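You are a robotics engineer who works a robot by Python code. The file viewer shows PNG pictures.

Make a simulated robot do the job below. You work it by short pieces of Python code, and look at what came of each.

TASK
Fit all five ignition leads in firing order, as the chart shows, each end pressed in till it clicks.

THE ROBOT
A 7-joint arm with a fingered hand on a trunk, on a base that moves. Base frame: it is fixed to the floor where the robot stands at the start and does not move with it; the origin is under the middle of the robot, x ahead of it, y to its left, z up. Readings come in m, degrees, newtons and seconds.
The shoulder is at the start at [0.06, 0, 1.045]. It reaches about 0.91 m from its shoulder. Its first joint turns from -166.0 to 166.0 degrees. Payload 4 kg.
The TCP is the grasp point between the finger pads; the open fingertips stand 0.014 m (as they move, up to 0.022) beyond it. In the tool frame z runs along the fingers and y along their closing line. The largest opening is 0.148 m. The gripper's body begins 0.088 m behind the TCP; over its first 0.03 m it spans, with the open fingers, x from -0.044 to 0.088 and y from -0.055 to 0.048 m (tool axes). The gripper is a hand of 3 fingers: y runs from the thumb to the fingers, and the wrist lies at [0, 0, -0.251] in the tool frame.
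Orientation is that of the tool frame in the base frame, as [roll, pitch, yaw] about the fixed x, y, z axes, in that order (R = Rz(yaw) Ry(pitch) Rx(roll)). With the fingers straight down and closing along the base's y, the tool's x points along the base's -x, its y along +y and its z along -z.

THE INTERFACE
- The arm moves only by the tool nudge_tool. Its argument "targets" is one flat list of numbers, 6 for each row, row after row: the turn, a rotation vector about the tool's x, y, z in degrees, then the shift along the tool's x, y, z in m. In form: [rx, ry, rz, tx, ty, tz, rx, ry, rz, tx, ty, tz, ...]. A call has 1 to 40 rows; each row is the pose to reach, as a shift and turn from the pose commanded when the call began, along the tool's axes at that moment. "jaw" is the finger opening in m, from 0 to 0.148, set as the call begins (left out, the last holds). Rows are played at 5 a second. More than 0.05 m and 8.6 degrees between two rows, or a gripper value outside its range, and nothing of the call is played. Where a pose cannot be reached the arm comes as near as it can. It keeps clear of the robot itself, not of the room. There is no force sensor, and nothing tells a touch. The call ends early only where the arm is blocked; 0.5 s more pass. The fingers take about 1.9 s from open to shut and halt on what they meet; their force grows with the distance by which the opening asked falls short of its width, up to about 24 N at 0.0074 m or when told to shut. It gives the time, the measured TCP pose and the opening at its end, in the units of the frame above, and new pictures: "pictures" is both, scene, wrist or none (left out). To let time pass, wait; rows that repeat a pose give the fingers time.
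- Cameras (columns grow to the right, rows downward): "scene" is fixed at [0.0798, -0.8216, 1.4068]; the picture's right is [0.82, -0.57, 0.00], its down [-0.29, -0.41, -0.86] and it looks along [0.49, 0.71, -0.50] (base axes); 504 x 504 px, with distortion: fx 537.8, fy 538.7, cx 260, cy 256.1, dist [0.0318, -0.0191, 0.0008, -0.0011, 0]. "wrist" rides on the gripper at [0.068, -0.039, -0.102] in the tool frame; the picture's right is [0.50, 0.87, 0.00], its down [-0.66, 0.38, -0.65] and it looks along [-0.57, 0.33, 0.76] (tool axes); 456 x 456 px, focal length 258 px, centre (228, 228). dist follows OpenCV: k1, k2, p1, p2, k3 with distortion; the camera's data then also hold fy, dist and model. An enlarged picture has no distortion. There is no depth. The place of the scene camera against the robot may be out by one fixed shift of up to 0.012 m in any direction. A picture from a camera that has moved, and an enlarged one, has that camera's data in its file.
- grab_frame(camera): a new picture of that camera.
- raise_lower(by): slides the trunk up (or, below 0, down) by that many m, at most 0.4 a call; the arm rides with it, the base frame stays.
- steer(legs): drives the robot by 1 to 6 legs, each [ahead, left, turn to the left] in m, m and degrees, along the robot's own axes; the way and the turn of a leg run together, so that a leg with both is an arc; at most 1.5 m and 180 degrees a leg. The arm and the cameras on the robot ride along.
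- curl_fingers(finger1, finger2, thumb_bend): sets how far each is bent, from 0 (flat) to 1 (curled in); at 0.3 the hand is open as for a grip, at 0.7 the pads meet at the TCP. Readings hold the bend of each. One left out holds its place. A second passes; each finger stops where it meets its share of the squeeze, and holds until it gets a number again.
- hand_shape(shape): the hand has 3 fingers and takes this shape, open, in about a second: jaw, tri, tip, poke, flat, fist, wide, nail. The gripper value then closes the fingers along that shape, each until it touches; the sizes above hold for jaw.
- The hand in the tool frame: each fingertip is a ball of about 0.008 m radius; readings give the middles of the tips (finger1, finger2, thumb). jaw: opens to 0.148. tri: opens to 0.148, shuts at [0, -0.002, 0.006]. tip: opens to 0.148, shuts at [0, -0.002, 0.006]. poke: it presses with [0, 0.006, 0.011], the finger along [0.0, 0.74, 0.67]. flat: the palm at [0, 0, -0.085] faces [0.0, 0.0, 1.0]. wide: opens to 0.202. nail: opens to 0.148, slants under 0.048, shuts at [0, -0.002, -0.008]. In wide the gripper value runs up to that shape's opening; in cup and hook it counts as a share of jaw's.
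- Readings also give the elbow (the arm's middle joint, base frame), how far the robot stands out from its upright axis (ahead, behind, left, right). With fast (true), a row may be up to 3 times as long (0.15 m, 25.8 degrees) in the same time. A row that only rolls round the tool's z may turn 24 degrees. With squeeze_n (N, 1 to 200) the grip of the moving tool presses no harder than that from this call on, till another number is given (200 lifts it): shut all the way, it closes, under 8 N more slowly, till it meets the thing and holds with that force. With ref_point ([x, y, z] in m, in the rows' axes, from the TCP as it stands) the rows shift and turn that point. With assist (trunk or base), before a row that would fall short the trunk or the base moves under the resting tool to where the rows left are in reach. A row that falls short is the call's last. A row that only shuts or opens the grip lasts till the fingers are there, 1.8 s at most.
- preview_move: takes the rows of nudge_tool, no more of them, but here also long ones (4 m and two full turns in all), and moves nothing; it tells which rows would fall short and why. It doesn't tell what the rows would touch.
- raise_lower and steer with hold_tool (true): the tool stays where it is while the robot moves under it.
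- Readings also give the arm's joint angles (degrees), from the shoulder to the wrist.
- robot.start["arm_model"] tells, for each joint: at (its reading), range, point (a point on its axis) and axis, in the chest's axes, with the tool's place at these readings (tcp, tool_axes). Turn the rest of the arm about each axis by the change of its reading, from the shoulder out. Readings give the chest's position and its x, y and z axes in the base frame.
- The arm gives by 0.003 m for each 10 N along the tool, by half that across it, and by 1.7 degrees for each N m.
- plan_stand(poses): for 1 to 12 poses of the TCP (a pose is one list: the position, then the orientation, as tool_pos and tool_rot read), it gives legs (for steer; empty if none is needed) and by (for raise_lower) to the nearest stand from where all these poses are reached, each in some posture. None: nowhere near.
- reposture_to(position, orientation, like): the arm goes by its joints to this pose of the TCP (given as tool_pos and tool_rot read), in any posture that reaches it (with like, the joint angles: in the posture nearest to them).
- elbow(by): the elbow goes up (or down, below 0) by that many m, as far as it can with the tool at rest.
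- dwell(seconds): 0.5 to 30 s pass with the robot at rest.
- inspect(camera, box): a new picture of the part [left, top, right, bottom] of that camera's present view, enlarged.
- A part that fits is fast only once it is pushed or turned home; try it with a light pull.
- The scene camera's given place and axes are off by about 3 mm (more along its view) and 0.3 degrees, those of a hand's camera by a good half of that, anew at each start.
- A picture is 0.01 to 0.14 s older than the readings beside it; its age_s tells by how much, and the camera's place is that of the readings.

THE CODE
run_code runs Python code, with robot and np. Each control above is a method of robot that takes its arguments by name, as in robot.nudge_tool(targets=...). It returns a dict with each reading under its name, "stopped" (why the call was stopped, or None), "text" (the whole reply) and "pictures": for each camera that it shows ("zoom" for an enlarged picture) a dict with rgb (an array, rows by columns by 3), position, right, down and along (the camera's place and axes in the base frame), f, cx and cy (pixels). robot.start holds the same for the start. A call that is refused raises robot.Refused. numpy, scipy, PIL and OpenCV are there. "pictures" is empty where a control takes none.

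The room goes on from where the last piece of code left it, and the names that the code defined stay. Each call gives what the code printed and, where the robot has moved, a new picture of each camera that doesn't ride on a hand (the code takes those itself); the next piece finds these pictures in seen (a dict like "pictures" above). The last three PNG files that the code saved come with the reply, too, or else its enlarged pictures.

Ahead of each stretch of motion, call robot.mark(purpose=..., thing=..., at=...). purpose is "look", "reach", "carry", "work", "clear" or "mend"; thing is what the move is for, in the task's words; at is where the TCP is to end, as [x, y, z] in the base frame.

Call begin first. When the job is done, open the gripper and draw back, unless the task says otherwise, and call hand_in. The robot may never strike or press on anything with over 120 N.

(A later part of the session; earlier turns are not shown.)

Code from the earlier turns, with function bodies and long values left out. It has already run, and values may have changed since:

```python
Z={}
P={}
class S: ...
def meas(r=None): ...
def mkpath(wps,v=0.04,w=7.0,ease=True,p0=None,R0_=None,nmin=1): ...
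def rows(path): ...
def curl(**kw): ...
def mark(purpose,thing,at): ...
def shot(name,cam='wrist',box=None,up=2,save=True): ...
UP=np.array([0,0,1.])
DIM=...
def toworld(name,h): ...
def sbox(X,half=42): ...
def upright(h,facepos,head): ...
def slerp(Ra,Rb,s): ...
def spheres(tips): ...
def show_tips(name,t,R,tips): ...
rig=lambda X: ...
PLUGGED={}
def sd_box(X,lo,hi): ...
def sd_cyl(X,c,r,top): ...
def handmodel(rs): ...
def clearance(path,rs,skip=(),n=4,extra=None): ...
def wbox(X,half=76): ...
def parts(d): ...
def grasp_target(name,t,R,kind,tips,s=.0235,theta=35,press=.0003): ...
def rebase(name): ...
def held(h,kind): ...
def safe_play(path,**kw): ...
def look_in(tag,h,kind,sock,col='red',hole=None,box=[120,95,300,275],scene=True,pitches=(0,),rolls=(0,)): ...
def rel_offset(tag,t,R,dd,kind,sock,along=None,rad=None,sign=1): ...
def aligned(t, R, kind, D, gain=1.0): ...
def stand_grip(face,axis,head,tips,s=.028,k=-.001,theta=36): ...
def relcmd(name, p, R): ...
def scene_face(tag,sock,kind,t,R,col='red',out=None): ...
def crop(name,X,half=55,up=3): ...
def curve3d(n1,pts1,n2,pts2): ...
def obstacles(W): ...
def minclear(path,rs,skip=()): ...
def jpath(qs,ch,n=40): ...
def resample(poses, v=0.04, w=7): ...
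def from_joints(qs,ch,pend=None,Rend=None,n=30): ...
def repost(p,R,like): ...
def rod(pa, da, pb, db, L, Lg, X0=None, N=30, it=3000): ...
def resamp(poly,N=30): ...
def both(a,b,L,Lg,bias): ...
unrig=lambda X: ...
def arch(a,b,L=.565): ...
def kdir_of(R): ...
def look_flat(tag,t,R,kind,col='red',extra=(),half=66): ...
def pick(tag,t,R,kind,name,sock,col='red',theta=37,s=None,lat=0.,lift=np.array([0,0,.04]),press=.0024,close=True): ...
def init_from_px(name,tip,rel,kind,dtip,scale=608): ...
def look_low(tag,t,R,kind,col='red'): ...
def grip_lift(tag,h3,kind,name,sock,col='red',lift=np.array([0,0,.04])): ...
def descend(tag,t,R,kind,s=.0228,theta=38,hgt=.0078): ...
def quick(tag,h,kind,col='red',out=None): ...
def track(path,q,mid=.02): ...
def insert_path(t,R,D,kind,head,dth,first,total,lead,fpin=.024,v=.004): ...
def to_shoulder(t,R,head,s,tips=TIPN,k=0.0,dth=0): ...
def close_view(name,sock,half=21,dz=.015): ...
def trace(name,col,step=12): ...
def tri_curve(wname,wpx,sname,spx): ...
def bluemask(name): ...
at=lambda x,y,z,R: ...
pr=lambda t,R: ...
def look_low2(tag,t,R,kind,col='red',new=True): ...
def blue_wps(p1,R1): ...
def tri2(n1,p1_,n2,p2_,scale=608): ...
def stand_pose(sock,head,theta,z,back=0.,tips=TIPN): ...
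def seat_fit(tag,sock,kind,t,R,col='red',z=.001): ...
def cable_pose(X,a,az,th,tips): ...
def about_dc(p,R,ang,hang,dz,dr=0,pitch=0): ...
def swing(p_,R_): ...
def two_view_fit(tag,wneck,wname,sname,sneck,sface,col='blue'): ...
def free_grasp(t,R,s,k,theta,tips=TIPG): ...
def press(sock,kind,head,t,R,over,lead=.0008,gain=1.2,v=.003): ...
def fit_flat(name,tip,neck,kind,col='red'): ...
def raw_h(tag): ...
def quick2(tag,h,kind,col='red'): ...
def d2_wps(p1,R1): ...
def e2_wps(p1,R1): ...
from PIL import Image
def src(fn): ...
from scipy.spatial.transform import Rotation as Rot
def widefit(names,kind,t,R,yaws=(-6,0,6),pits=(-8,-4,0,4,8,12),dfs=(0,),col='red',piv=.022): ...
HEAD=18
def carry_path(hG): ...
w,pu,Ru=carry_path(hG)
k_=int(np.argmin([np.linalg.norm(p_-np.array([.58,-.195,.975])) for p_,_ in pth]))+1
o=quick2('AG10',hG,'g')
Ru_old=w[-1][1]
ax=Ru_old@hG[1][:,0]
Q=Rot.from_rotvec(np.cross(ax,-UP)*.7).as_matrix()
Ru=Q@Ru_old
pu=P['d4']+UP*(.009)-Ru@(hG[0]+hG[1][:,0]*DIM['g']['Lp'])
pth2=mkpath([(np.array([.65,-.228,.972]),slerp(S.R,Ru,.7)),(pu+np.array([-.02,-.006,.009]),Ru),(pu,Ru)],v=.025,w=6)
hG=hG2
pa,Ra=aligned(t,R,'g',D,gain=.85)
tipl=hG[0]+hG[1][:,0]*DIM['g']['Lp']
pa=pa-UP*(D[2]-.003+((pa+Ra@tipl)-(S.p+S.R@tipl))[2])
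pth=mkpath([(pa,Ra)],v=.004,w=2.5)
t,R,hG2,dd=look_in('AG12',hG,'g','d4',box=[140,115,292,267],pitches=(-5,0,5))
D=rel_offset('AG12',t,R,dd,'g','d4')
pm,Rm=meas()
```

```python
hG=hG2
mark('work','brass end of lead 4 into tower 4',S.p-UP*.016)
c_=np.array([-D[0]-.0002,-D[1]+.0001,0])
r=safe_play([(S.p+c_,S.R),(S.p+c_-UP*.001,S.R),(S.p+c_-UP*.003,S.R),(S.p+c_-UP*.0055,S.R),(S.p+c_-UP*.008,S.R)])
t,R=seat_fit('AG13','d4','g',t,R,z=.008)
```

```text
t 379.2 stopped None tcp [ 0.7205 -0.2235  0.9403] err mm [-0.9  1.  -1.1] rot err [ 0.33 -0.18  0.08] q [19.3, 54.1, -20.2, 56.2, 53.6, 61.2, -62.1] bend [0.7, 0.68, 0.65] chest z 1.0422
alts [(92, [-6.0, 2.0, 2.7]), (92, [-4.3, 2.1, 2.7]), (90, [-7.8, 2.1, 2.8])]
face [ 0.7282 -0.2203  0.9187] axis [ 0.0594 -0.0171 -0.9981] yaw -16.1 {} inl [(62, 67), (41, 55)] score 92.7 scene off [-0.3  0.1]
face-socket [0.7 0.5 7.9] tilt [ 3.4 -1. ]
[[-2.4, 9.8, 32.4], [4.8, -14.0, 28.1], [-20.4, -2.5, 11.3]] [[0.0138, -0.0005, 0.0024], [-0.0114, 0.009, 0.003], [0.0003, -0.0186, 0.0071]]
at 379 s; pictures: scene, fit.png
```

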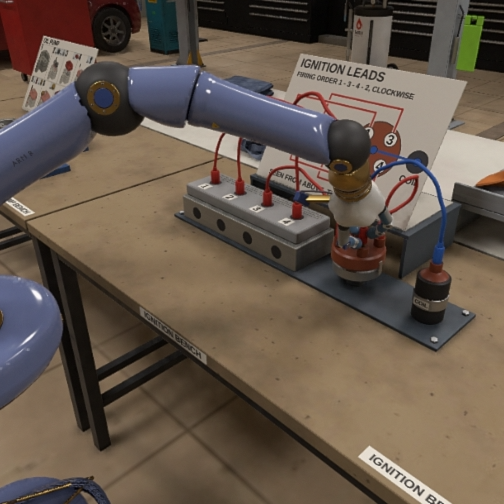

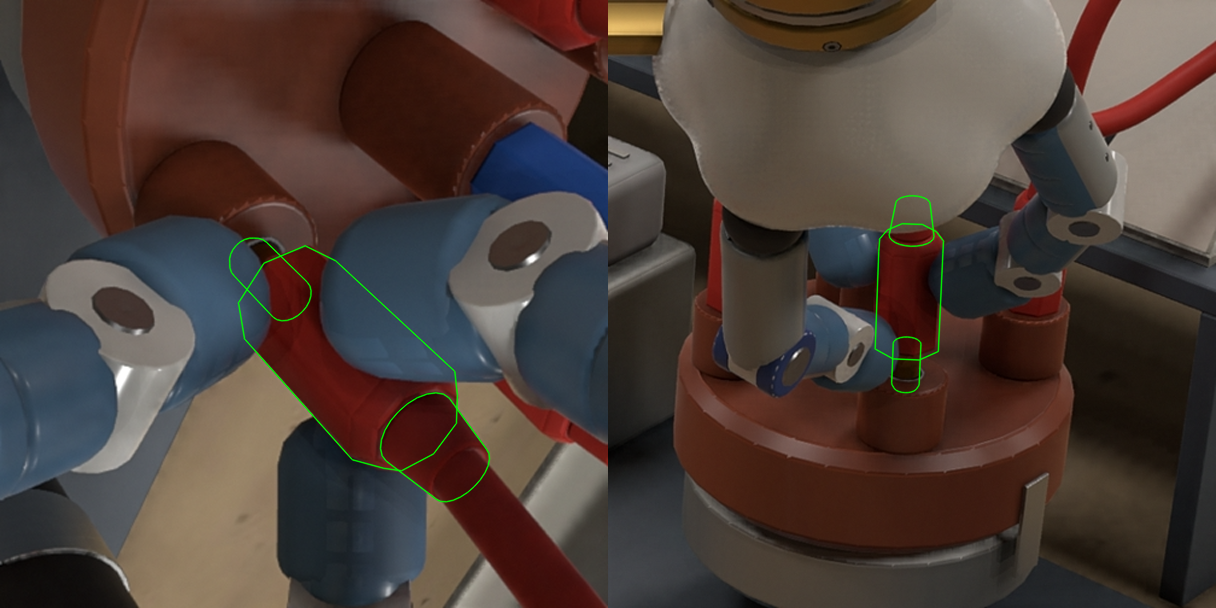

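```python
fw=np.array([np.cos(np.radians(HEAD)),np.sin(np.radians(HEAD)),0]); ey=np.cross(UP,fw)
pin_l=spheres(S.last['fingertips'])[:2].mean(0)
def about_pinch(dp,deg):
    Q=Rot.from_rotvec(ey*np.radians(deg)).as_matrix(); Rn=Q@S.R
    return (S.p+S.R@pin_l+dp-Rn@pin_l,Rn)
c_=np.array([.0020,-.0003,0])
pth=[about_pinch(c_*.6-UP*.001,1.5),about_pinch(c_-UP*.003,3),about_pinch(c_-UP*.0055,4),about_pinch(c_-UP*.008,4),about_pinch(c_-UP*.011,4),about_pinch(c_-UP*.014,4),about_pinch(c_-UP*.016,4)]
clearance(pth,[.0135,.0135,.018],n=4)
r=safe_play(pth)
t,R=seat_fit('AG14','d4','g',t,R,z=.001)
close_view('cv','d4')
```

```text
clearance [('d4', np.float64(-4.7), 'f3.0', 6), ('cap', np.float64(6.9), 'f3.0', 6), ('dc', np.float64(7.5), 'f1.0', 6), ('plug dc', np.float64(7.6), 'f1.0', 2)]
t 381.2 stopped None tcp [ 0.7223 -0.2234  0.9304] err mm [-1.1  1.4  4.5] rot err [ 0.2  -0.25  0.15] q [18.6, 57.4, -21.9, 50.5, 50.5, 64.3, -57.3] bend [0.7, 0.68, 0.65] chest z 1.0427
alts [(101, [-0.1, -1.8, 0.9]), (100, [-0.8, -1.8, 0.9]), (100, [-1.2, -1.8, 0.9])]
face [ 0.7282 -0.2208  0.911 ] axis [ 0.0033 -0.0385 -0.9993] yaw -85.1 {} inl [(65, 67), (47, 59)] score 101.3 scene off [-0.6 -0.6]
face-socket [0.7 0.  0.2] tilt [ 0.2 -2.2]
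[[-1.1, 9.1, 22.5], [5.7, -13.3, 18.0], [-19.8, -2.9, 2.3]] [[0.0134, -0.0012, 0.0013], [-0.0093, 0.0107, 0.0026], [0.0003, -0.0186, 0.0071]]
at 381 s; pictures: scene, fit.png, cv.png
```

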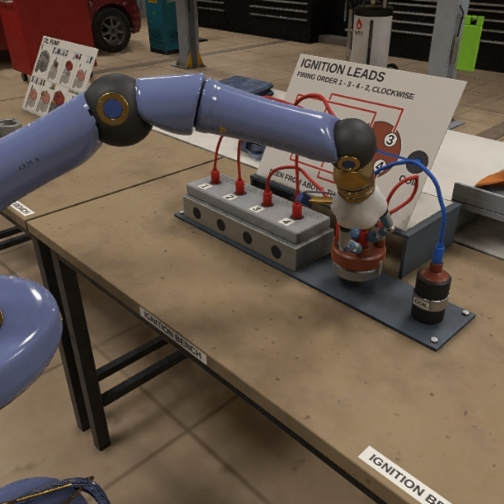

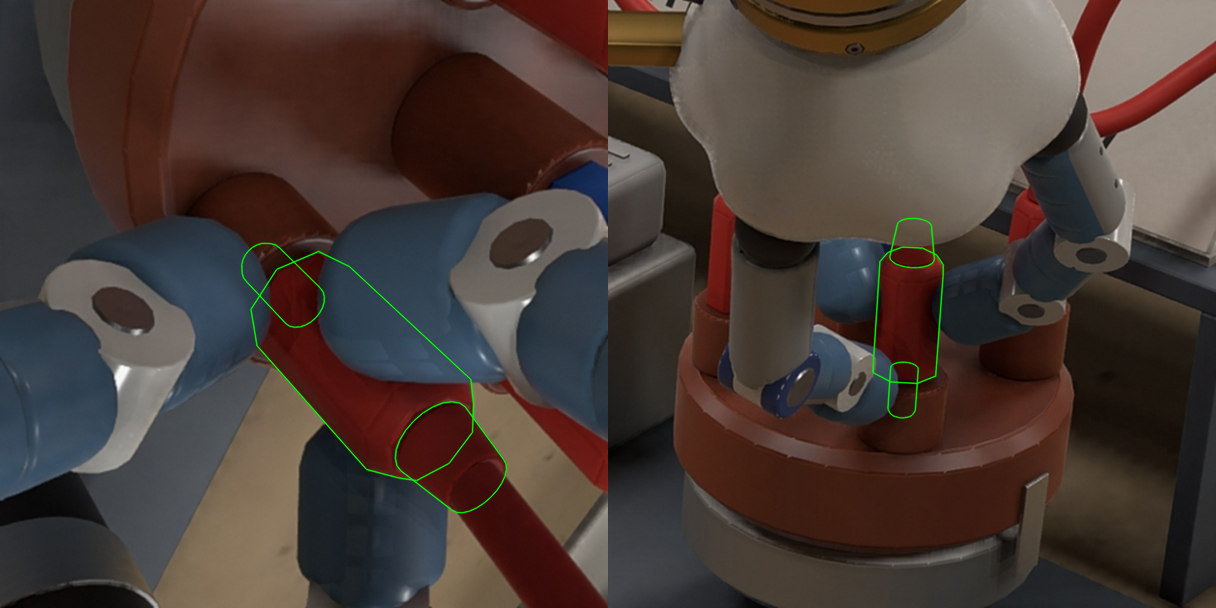

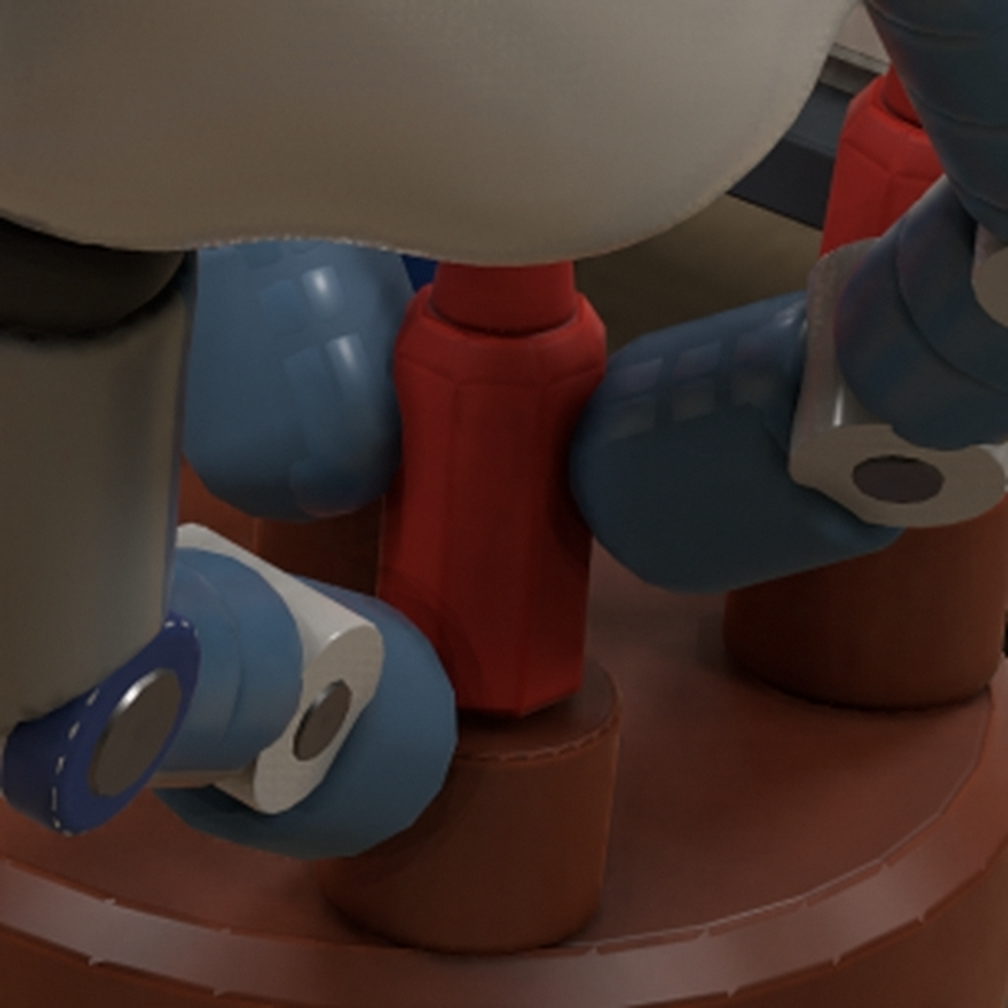

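```python
R_v=Rot.from_rotvec(np.cross(R[:,0],-UP)).as_matrix()@R
print(scene_face('AG15','d4','g',P['d4'].copy(),R_v))
shot('g4',cam='scene',box=sbox(P['d4']+UP*.004,10),save=False)
shot('gc',cam='scene',box=sbox(P['coil']+UP*.004,10),save=False)
W_=Image.new('RGB',(1400,700))
W_.paste(Image.fromarray(Z['g4']['rgb']).resize((700,700),Image.LANCZOS),(0,0))
W_.paste(Image.fromarray(Z['gc']['rgb']).resize((700,700),Image.LANCZOS),(700,0))
W_=W_.point(lambda v:min(255,int(255*(v/255)**.6)))
W_.save('cmp.png')
shot('g4w',box=[180,140,250,210],save=False)
Image.fromarray(Z['g4w']['rgb']).resize((800,800),Image.LANCZOS).point(lambda v:min(255,int(255*(v/255)**.6))).save('w.png')
```

```text
AG15 scene face height mm 1.44 score 48
(array([ 0.7273, -0.2206,  0.9122]), array([[ 0.0205,  0.7021, -0.7118],
       [-0.0127, -0.7117, -0.7023],
       [-0.9997,  0.0235, -0.0057]]))
at 381 s; pictures: cmp.png, w.png
```

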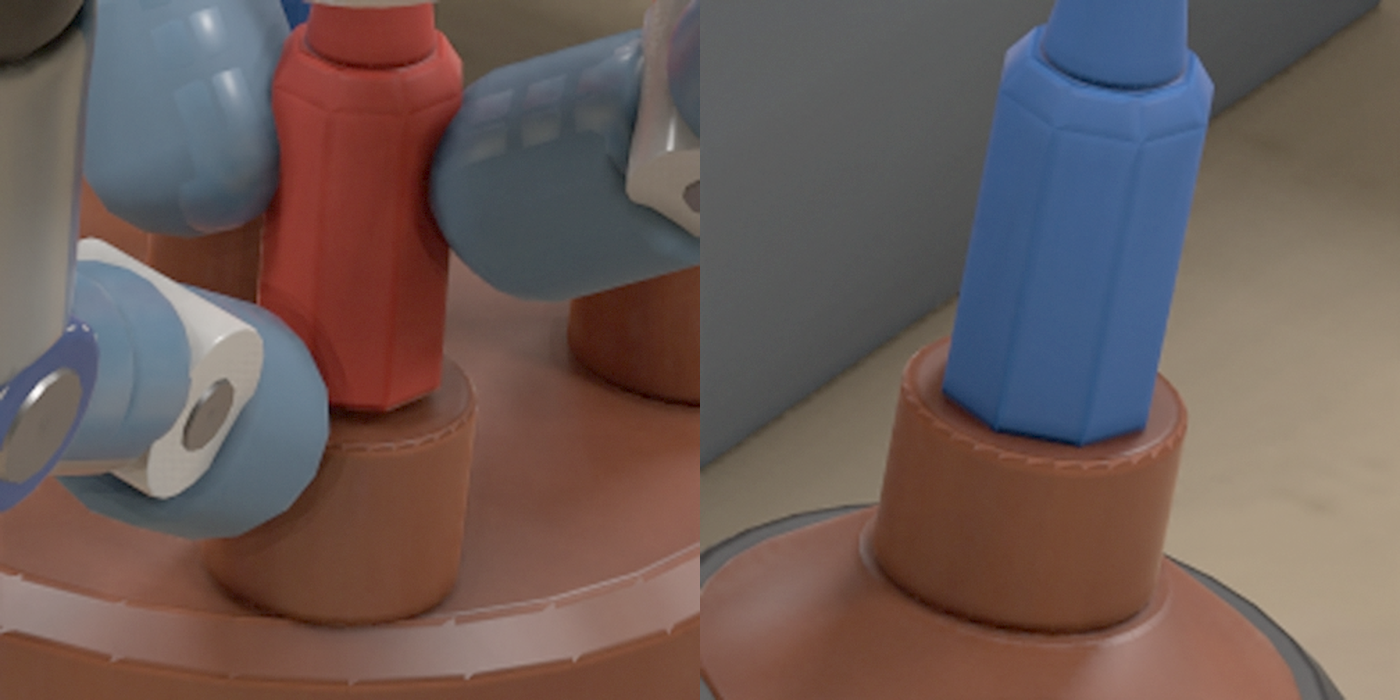

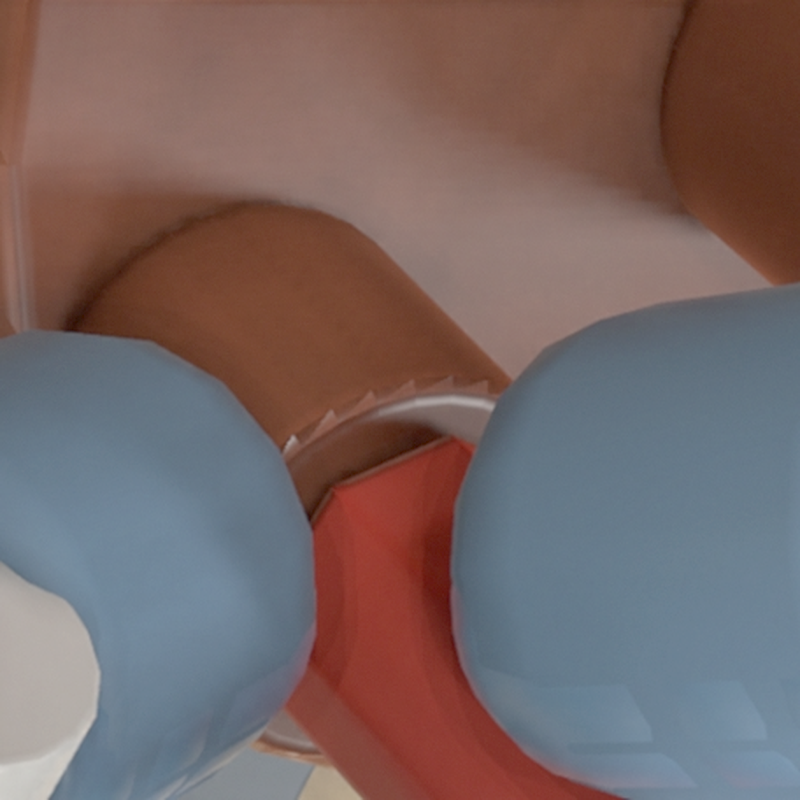

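```python
pin_l=spheres(S.last['fingertips'])[:2].mean(0)
c_=np.array([.0005,-.0011,0])
pth=[about_pinch(c_,.7),about_pinch(c_-UP*.0018,1.5),about_pinch(c_-UP*.0035,2)]
r=safe_play(pth)
t,R=seat_fit('AG16','d4','g',t,R,z=.0)
print(scene_face('AG17','d4','g',P['d4'].copy(),R_v))
def gapview():
    shot('g4',cam='scene',box=sbox(P['d4']+UP*.004,10),save=False)
    W_=Image.new('RGB',(1400,700))
    W_.paste(Image.fromarray(Z['g4']['rgb']).resize((700,700),Image.LANCZOS),(0,0))
    W_.paste(Image.fromarray(Z['gc']['rgb']).resize((700,700),Image.LANCZOS),(700,0))
    W_.point(lambda v:min(255,int(255*(v/255)**.6))).save('cmp.png')
gapview()
```

```text
t 382.1 stopped None tcp [ 0.7221 -0.2246  0.9292] err mm [-1.8  1.3  6.5] rot err [ 0.03 -0.41  0.27] q [18.1, 58.7, -22.9, 47.6, 49.0, 66.1, -54.9] bend [0.7, 0.68, 0.65] chest z 1.0428
alts [(107, [-0.2, -1.1, 0.7]), (107, [-0.3, -1.0, 0.8]), (106, [-0.1, -1.0, 0.8])]
face [ 0.7281 -0.2209  0.9095] axis [ 0.     -0.0346 -0.9994] yaw -90.0 {} inl [(60, 65), (57, 71)] score 107.0 scene off [-0.5 -1. ]
face-socket [ 0.6 -0.1 -1.3] tilt [ 0. -2.]
[[-1.2, 7.9, 21.0], [5.5, -14.5, 16.6], [-20.5, -4.3, 1.6]] [[0.0134, -0.0012, 0.0013], [-0.0093, 0.0107, 0.0026], [0.0003, -0.0186, 0.0071]]
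AG17 scene face height mm 0.38 score 55
(array([ 0.7275, -0.2207,  0.9112]), array([[ 0.0209,  0.6997, -0.7141],
       [-0.0117, -0.714 , -0.7   ],
       [-0.9997,  0.023 , -0.0067]]))
at 382 s; pictures: scene, fit.png, cmp.png
```

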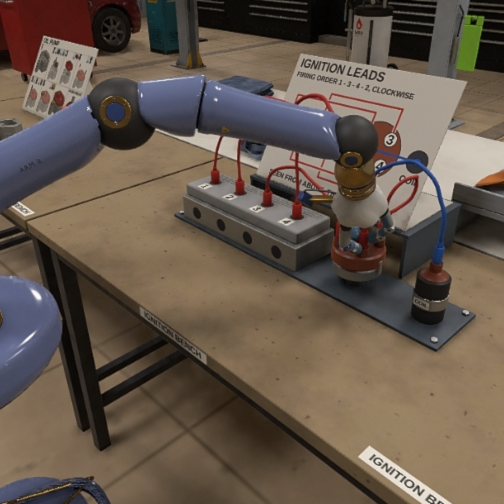

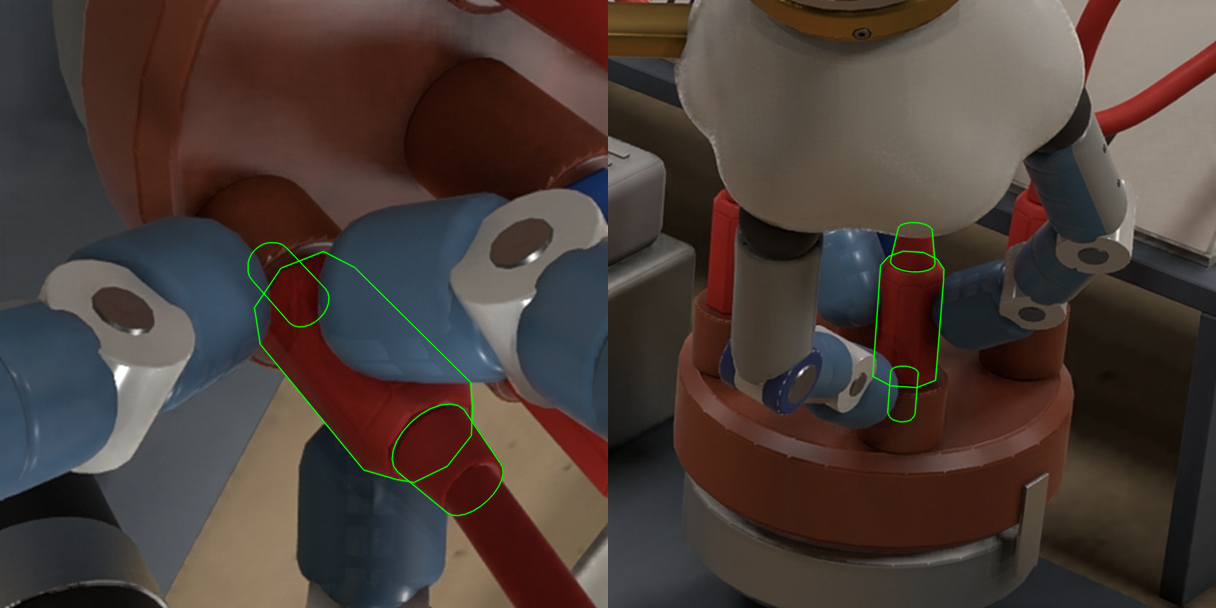

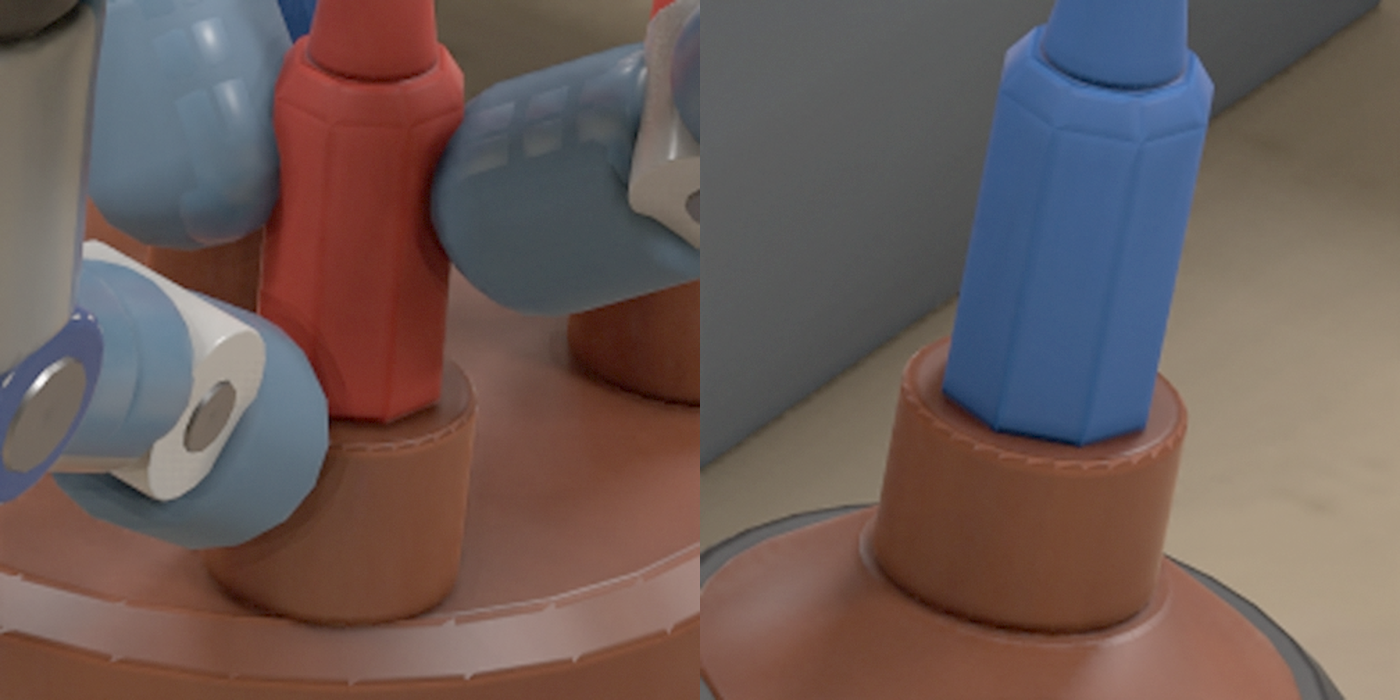

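```python
pth=[about_pinch(np.array([.0002,-.0004,-.001]),.3),about_pinch(np.array([.0003,-.0006,-.0022]),.6)]
r=safe_play(pth)
t,R=seat_fit('AG18','d4','g',t,R,z=-.001)
print(scene_face('AG19','d4','g',P['d4'].copy(),R_v))
gapview()
```

```text
t 382.8 stopped None tcp [ 0.723  -0.2244  0.928 ] err mm [-1.2  2.1  7.4] rot err [ 0.4  -0.43  0.35] q [18.4, 59.5, -23.0, 46.2, 48.7, 67.1, -54.3] bend [0.7, 0.69, 0.65] chest z 1.0428
alts [(112, [-0.1, 0.2, 0.5]), (111, [-0.1, 0.2, 0.6]), (111, [-0.1, 0.2, 0.6])]
face [ 0.7287 -0.2203  0.9099] axis [ 0.0096 -0.0147 -0.9998] yaw -56.9 {} inl [(67, 75), (57, 66)] score 113.4 scene off [-0.5 -0.2]
face-socket [ 1.2  0.5 -0.9] tilt [ 0.6 -0.8]
[[0.2, 10.0, 20.8], [5.7, -13.5, 15.2], [-19.7, -4.1, 0.5]] [[0.0154, -0.0003, 0.0011], [-0.0075, 0.0118, 0.0026], [0.0003, -0.0186, 0.0071]]
AG19 scene face height mm 0.04 score 54
(array([ 0.7274, -0.2207,  0.9108]), array([[ 0.0135,  0.6972, -0.7167],
       [-0.0043, -0.7167, -0.6973],
       [-0.9999,  0.0124, -0.0067]]))
at 383 s; pictures: scene, fit.png, cmp.png
```

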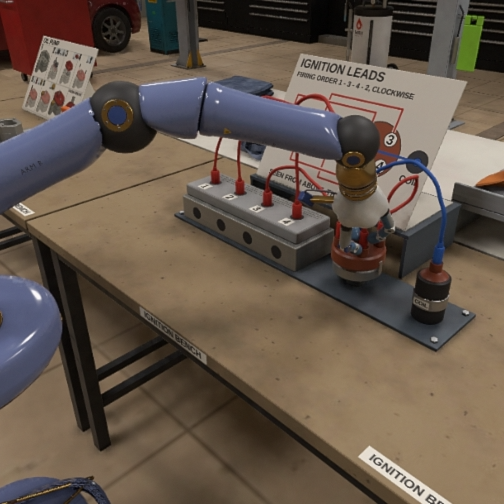

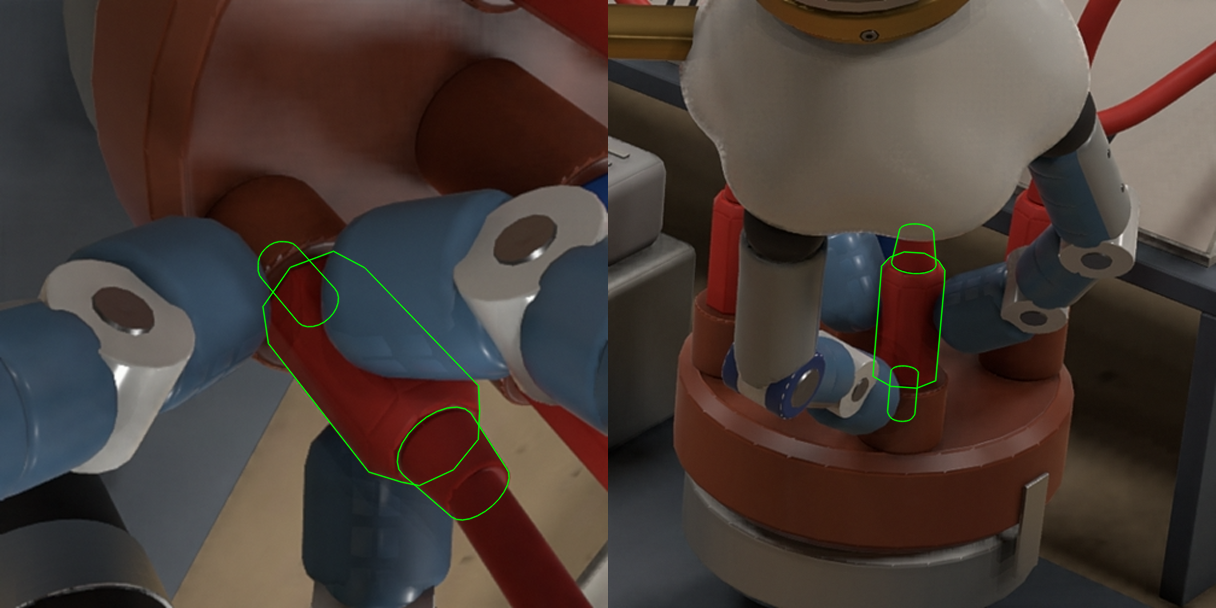

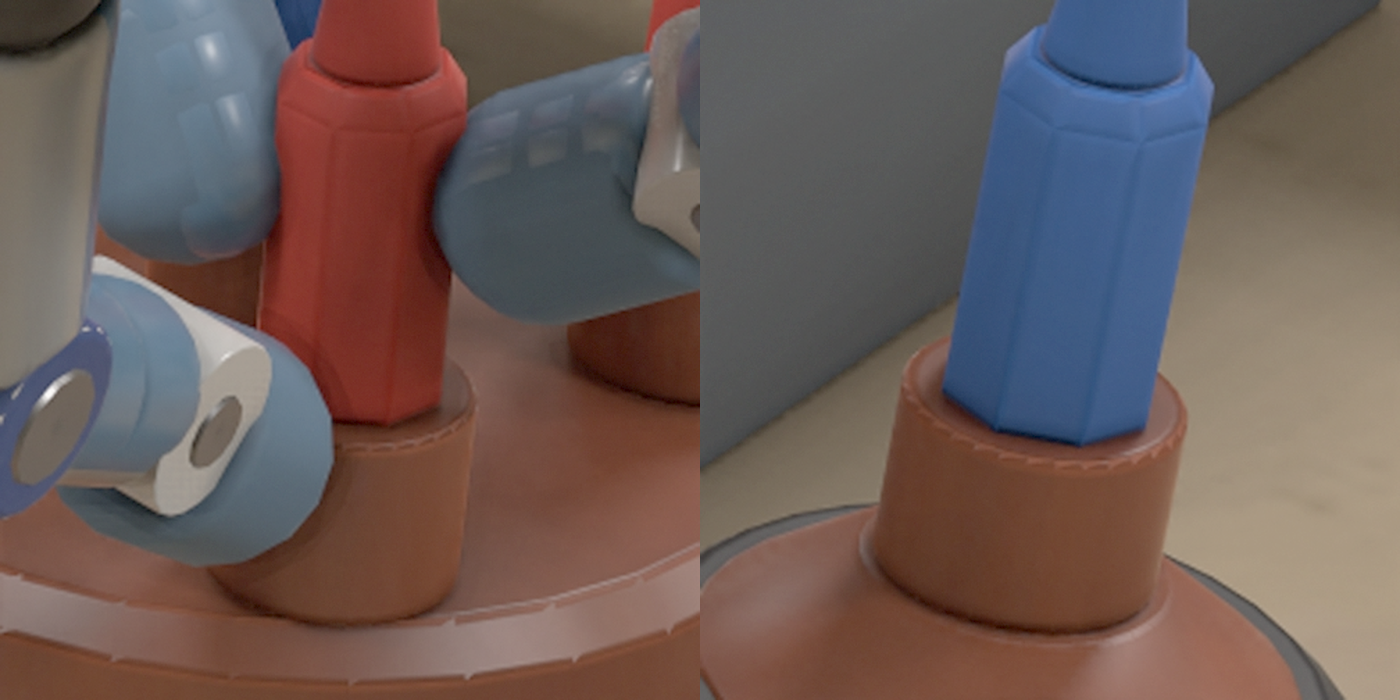

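```python
mark('work','light pull on lead 4 at tower 4',S.p+UP*.0105)
r=safe_play(mkpath([(S.p+UP*.0105-fw*.0016+np.array([0,.0015,0]),S.R)],v=.0035,ease=False))
print(S.last['fingertips'])
print(scene_face('AG20','d4','g',P['d4'].copy(),R_v))
gapview()
```

```text
t 383.8 stopped None tcp [ 0.7226 -0.2238  0.9287] err mm [-0.1  1.7 -2.4] rot err [ 0.22 -0.07  0.21] q [18.2, 59.2, -23.2, 46.0, 48.2, 67.6, -53.6] bend [0.7, 0.68, 0.65] chest z 1.0425
[[0.0144, -0.0001, 0.0024], [-0.0084, 0.0116, 0.0029], [0.0003, -0.0186, 0.0071]]
AG20 scene face height mm 0.00 score 56
(array([ 0.7275, -0.2207,  0.9108]), array([[ 0.0171,  0.6925, -0.7212],
       [ 0.    , -0.7213, -0.6926],
       [-0.9999,  0.0118, -0.0124]]))
at 384 s; pictures: scene, cmp.png
```

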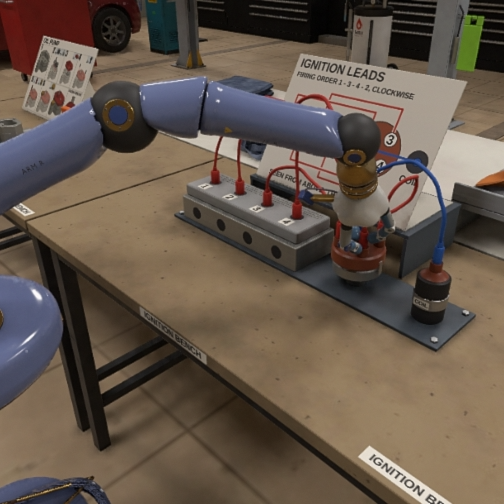

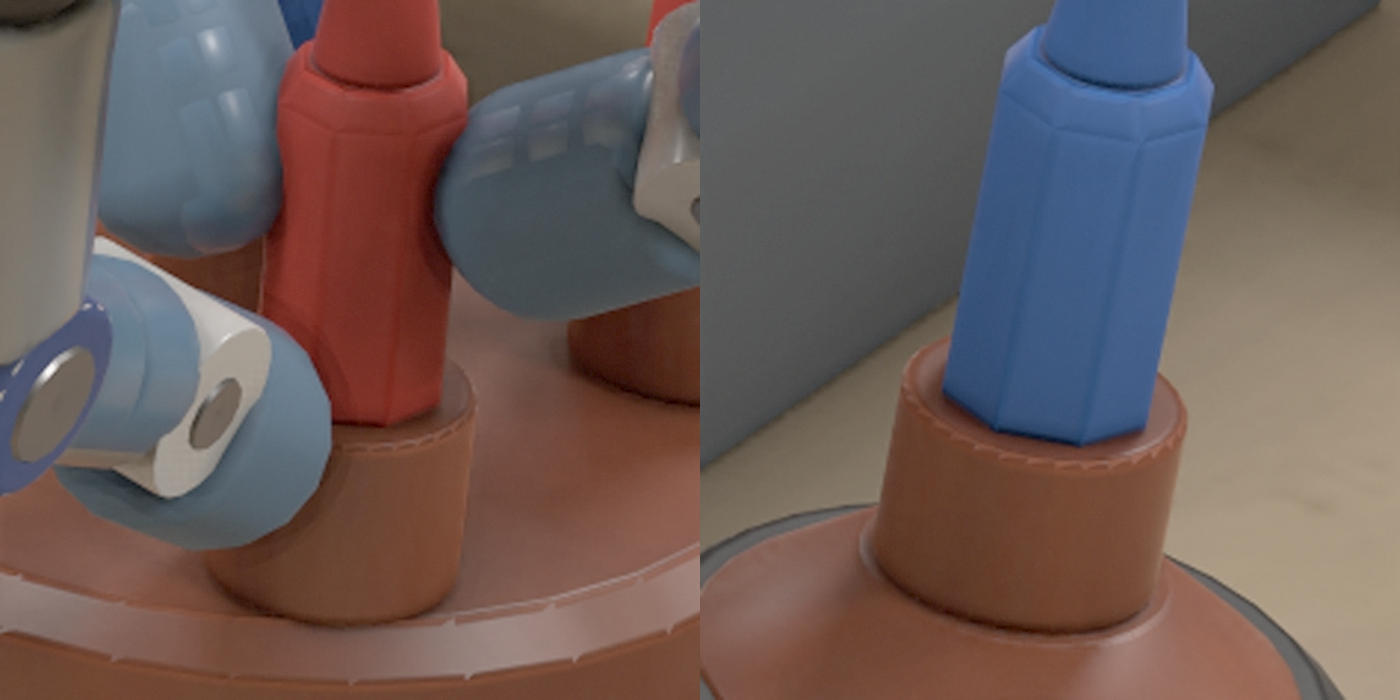

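```python
r=safe_play([(S.p+UP*.0012,S.R)])
print(scene_face('AG21','d4','g',P['d4'].copy(),R_v))
PLUGGED['d4']='g'
Rend=Rot.from_rotvec(-ey*np.radians(3)).as_matrix()@S.R
wpsE=[(S.p-fw*.016-UP*.001,S.R),(S.p-fw*.07+UP*.02,S.R),(np.array([.50,-.27,1.03]),Rend)]
pathE=mkpath(wpsE,v=.035,w=6)
print(len(pathE))
clearance(pathE,[.021,.021,.019],n=8)
print(track(pathE,np.array(S.last['joint angles']))[::2])
print(robot.preview_move(targets=rows(pathE))['text'])
```

```text
t 384.6 stopped None tcp [ 0.7234 -0.2227  0.9317] err mm [ 0.7  2.8 -0.6] rot err [0.1  0.01 0.33] q [18.1, 59.3, -23.2, 45.7, 48.1, 67.7, -53.4] bend [0.7, 0.68, 0.65] chest z 1.0426
AG21 scene face height mm -0.02 score 58
(array([ 0.7276, -0.2209,  0.9108]), array([[ 0.0168,  0.7011, -0.7129],
       [-0.0047, -0.7129, -0.7012],
       [-0.9998,  0.0152, -0.0087]]))
9
clearance [('plug d4', np.float64(-2.4), 'f1.0', 0), ('lead d4', np.float64(0.8), 'f1.0', 0), ('d4', np.float64(10.7), 'f2.0', 0), ('plug d2', np.float64(17.0), 'f1.0', 0), ('cap', np.float64(18.2), 'f3.0', 0), ('lead d2', np.float64(18.7), 'f1.1', 0), ('cable 2', np.float64(19.6), 'f1.2', 0), ('dc', np.float64(19.9), 'f1.0', 0)]
[[ 18.3347  56.3285 -22.8236  51.9511  48.1034  65.5936 -56.5243   0.001 ]
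 [ 20.0178  45.7684 -22.6595  67.6781  47.5101  63.7265 -64.4739   0.0006]
 [ 22.597   36.0487 -22.8326  80.1627  46.9535  63.2257 -71.2234   0.0006]
 [ 25.5058  27.2151 -23.7387  89.3762  45.5277  64.6741 -76.1799   0.0006]
 [ 27.1098  22.8379 -24.1222  93.1687  44.3097  65.8531 -77.9328   0.0007]]
every row is in reach
fingertips at the last pose, as now bent (base frame): [[0.496, -0.257, 1.03], [0.512, -0.277, 1.03], [0.487, -0.27, 1.015]]
at 385 s; pictures: scene, 986_zoom.png
```

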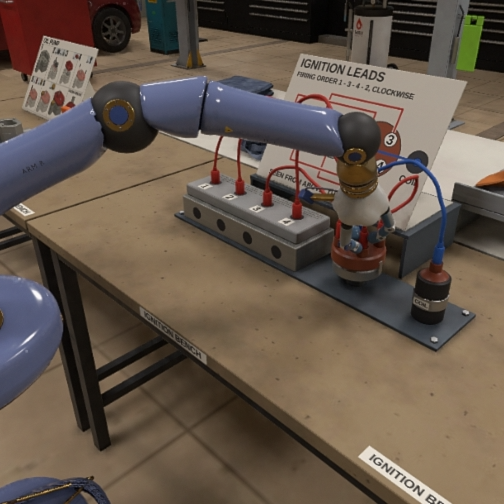

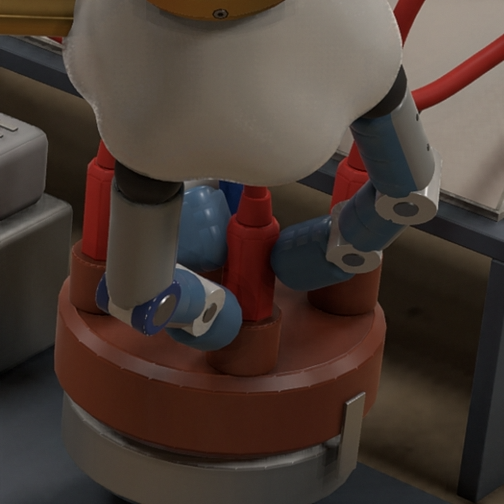

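```python
pend=np.array([.43,-.02,1.05])
Rend=Rot.from_rotvec(-UP*np.radians(15)).as_matrix()@S.R
wpsE=[(S.p-fw*.016,S.R),(S.p-fw*.07+UP*.018,S.R),(np.array([.53,-.19,1.01]),slerp(S.R,Rend,.4)),(pend,Rend)]
pathE=mkpath(wpsE,v=.035,w=6)
print(len(pathE)); print(track(pathE,np.array(S.last['joint angles']))[::2])
mark('clear','lead 4 at tower 4',pend)
r=curl(finger1=.63,finger2=.63)
print(np.round([p_ for p_,_ in pathE[:5]],3))
r=safe_play(pathE[:4])
shot('E1',cam='scene',box=[220,60,460,300],save=False)
Image.fromarray(Z['E1']['rgb']).resize((1008,1008),Image.LANCZOS).save('s1.png')
shot('E1w',cam='wrist',save=False)
Image.fromarray(Z['E1w']['rgb']).resize((912,912),Image.LANCZOS).save('w.png')
```

```text
15
[[ 18.3317  56.4051 -22.8548  51.6193  48.0596  65.7713 -56.3127   0.001 ]
 [ 19.6667  46.1076 -22.6954  67.6164  47.5316  63.2977 -64.0248   0.0006]
 [ 17.3695  33.896  -24.0223  84.5382  46.1509  58.9234 -66.3823   0.0004]
 [ 13.2034  22.0065 -25.9251  98.5045  43.0623  54.7702 -64.5624   0.0003]
 [  6.9917   9.8433 -27.4255 110.8167  37.2699  49.3768 -57.0793   0.0002]
 [  0.456   -1.9405 -25.6161 120.6781  27.6938  43.6715 -42.2592   0.0009]
 [ -2.6394 -11.2833 -17.7018 127.7839  17.2787  39.7266 -22.643    0.0019]
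 [ -2.7382 -14.4269 -11.7922 130.2072  13.3251  38.5852 -12.7788   0.0024]]
t 385.8 stopped None tcp [ 0.723  -0.2223  0.9311] err mm [ 0.3  3.2 -1.2] rot err [0.1  0.01 0.33] q [18.1, 59.3, -23.2, 45.6, 48.1, 67.7, -53.4] bend [0.63, 0.63, 0.65] chest z 1.0427
tips [[0.0192, 0.0098, 0.0047], [-0.0173, 0.0106, 0.0058], [0.0001, -0.0177, 0.0062]] opening 0.018
[[ 0.707 -0.23   0.932]
 [ 0.679 -0.242  0.94 ]
 [ 0.65  -0.247  0.953]
 [ 0.622 -0.242  0.965]
 [ 0.594 -0.231  0.979]]
t 387.0 stopped None tcp [ 0.6193 -0.2377  0.962 ] err mm [-2.3  3.9 -3.4] rot err [ 0.45 -0.23  0.11] q [16.8, 39.7, -26.1, 77.9, 49.3, 61.6, -67.3] bend [0.63, 0.63, 0.65] chest z 1.0428
at 387 s; pictures: scene, s1.png, w.png
```

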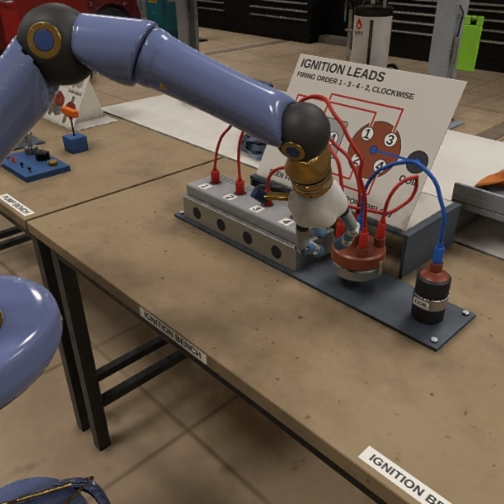

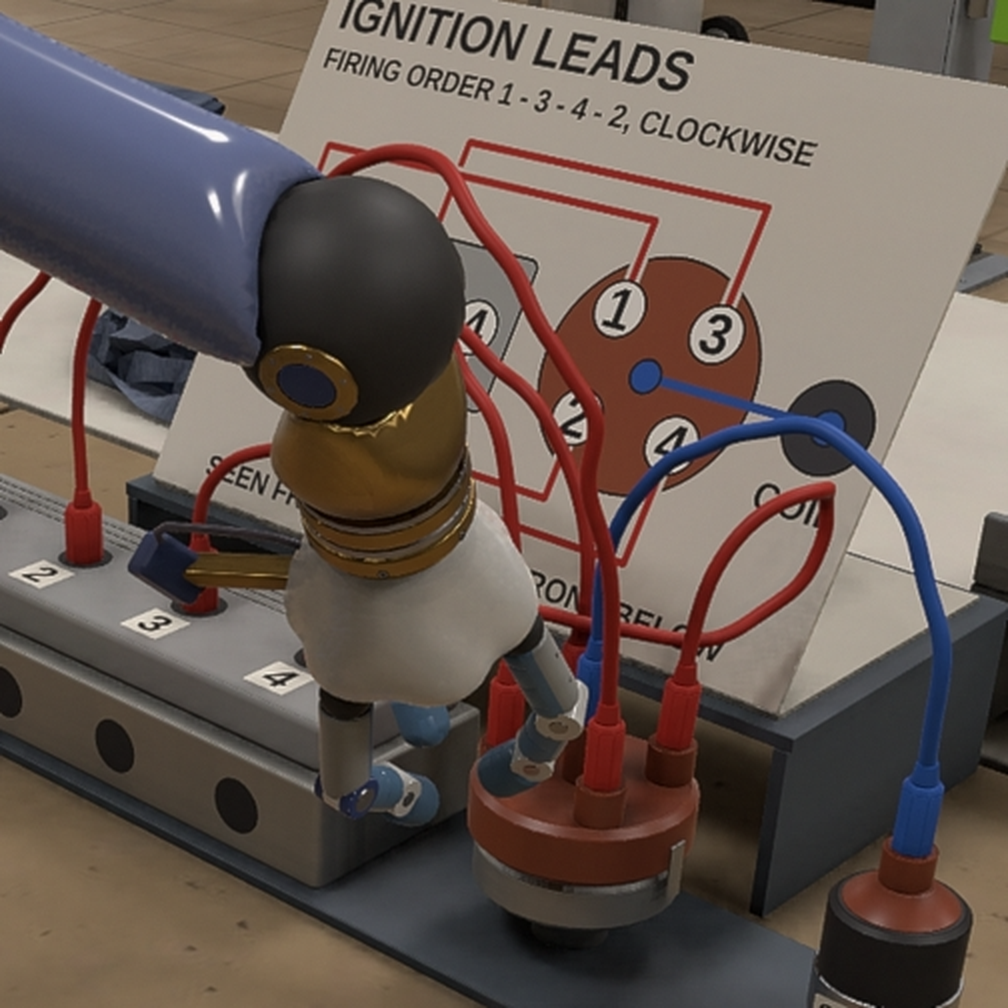

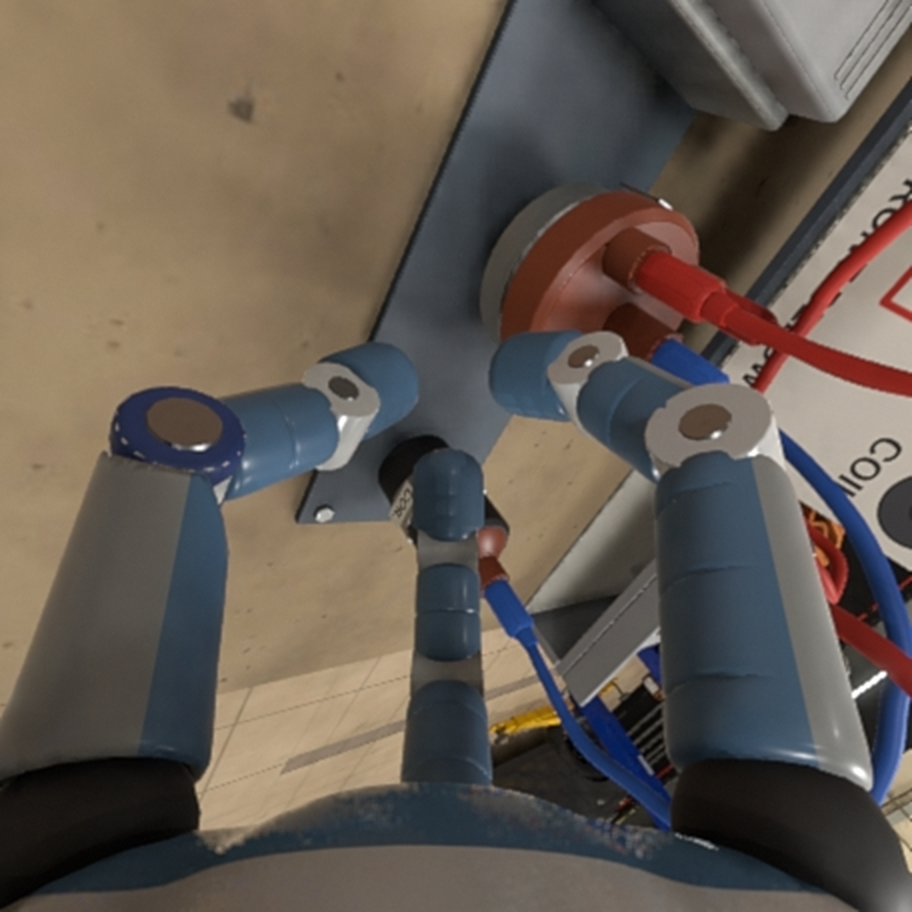

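```python
r=safe_play(pathE[4:],jaw=.10)
shot('F0',cam='scene',box=[170,50,480,360],save=False)
Image.fromarray(Z['F0']['rgb']).resize((1100,1100),Image.LANCZOS).save('s1.png')
W_=Image.new('RGB',(1750,700))
for i,k in enumerate(['e1','e2','e3','e4','coil','d1','d2','d3','d4','dc']):
    shot('F_'+k,cam='scene',box=sbox(P[k]+UP*.012,14),save=False)
    W_.paste(Image.fromarray(Z['F_'+k]['rgb']).resize((350,350),Image.LANCZOS),((i%5)*350,(i//5)*350))
W_.point(lambda v:min(255,int(255*(v/255)**.7))).save('cmp.png')
shot('F0w',cam='wrist',save=False)
Image.fromarray(Z['F0w']['rgb']).resize((912,912),Image.LANCZOS).save('w.png')
```

```text
t 389.7 stopped None tcp [ 0.4311 -0.0212  1.0506] err mm [ 1.1 -1.2  0.6] rot err [-0.01 -0.31 -0.12] q [-3.3, -14.5, -12.2, 129.9, 13.0, 38.6, -12.3] bend [0.43, 0.43, 0.44] chest z 1.0429
at 390 s; pictures: scene, s1.png, cmp.png, w.png
```

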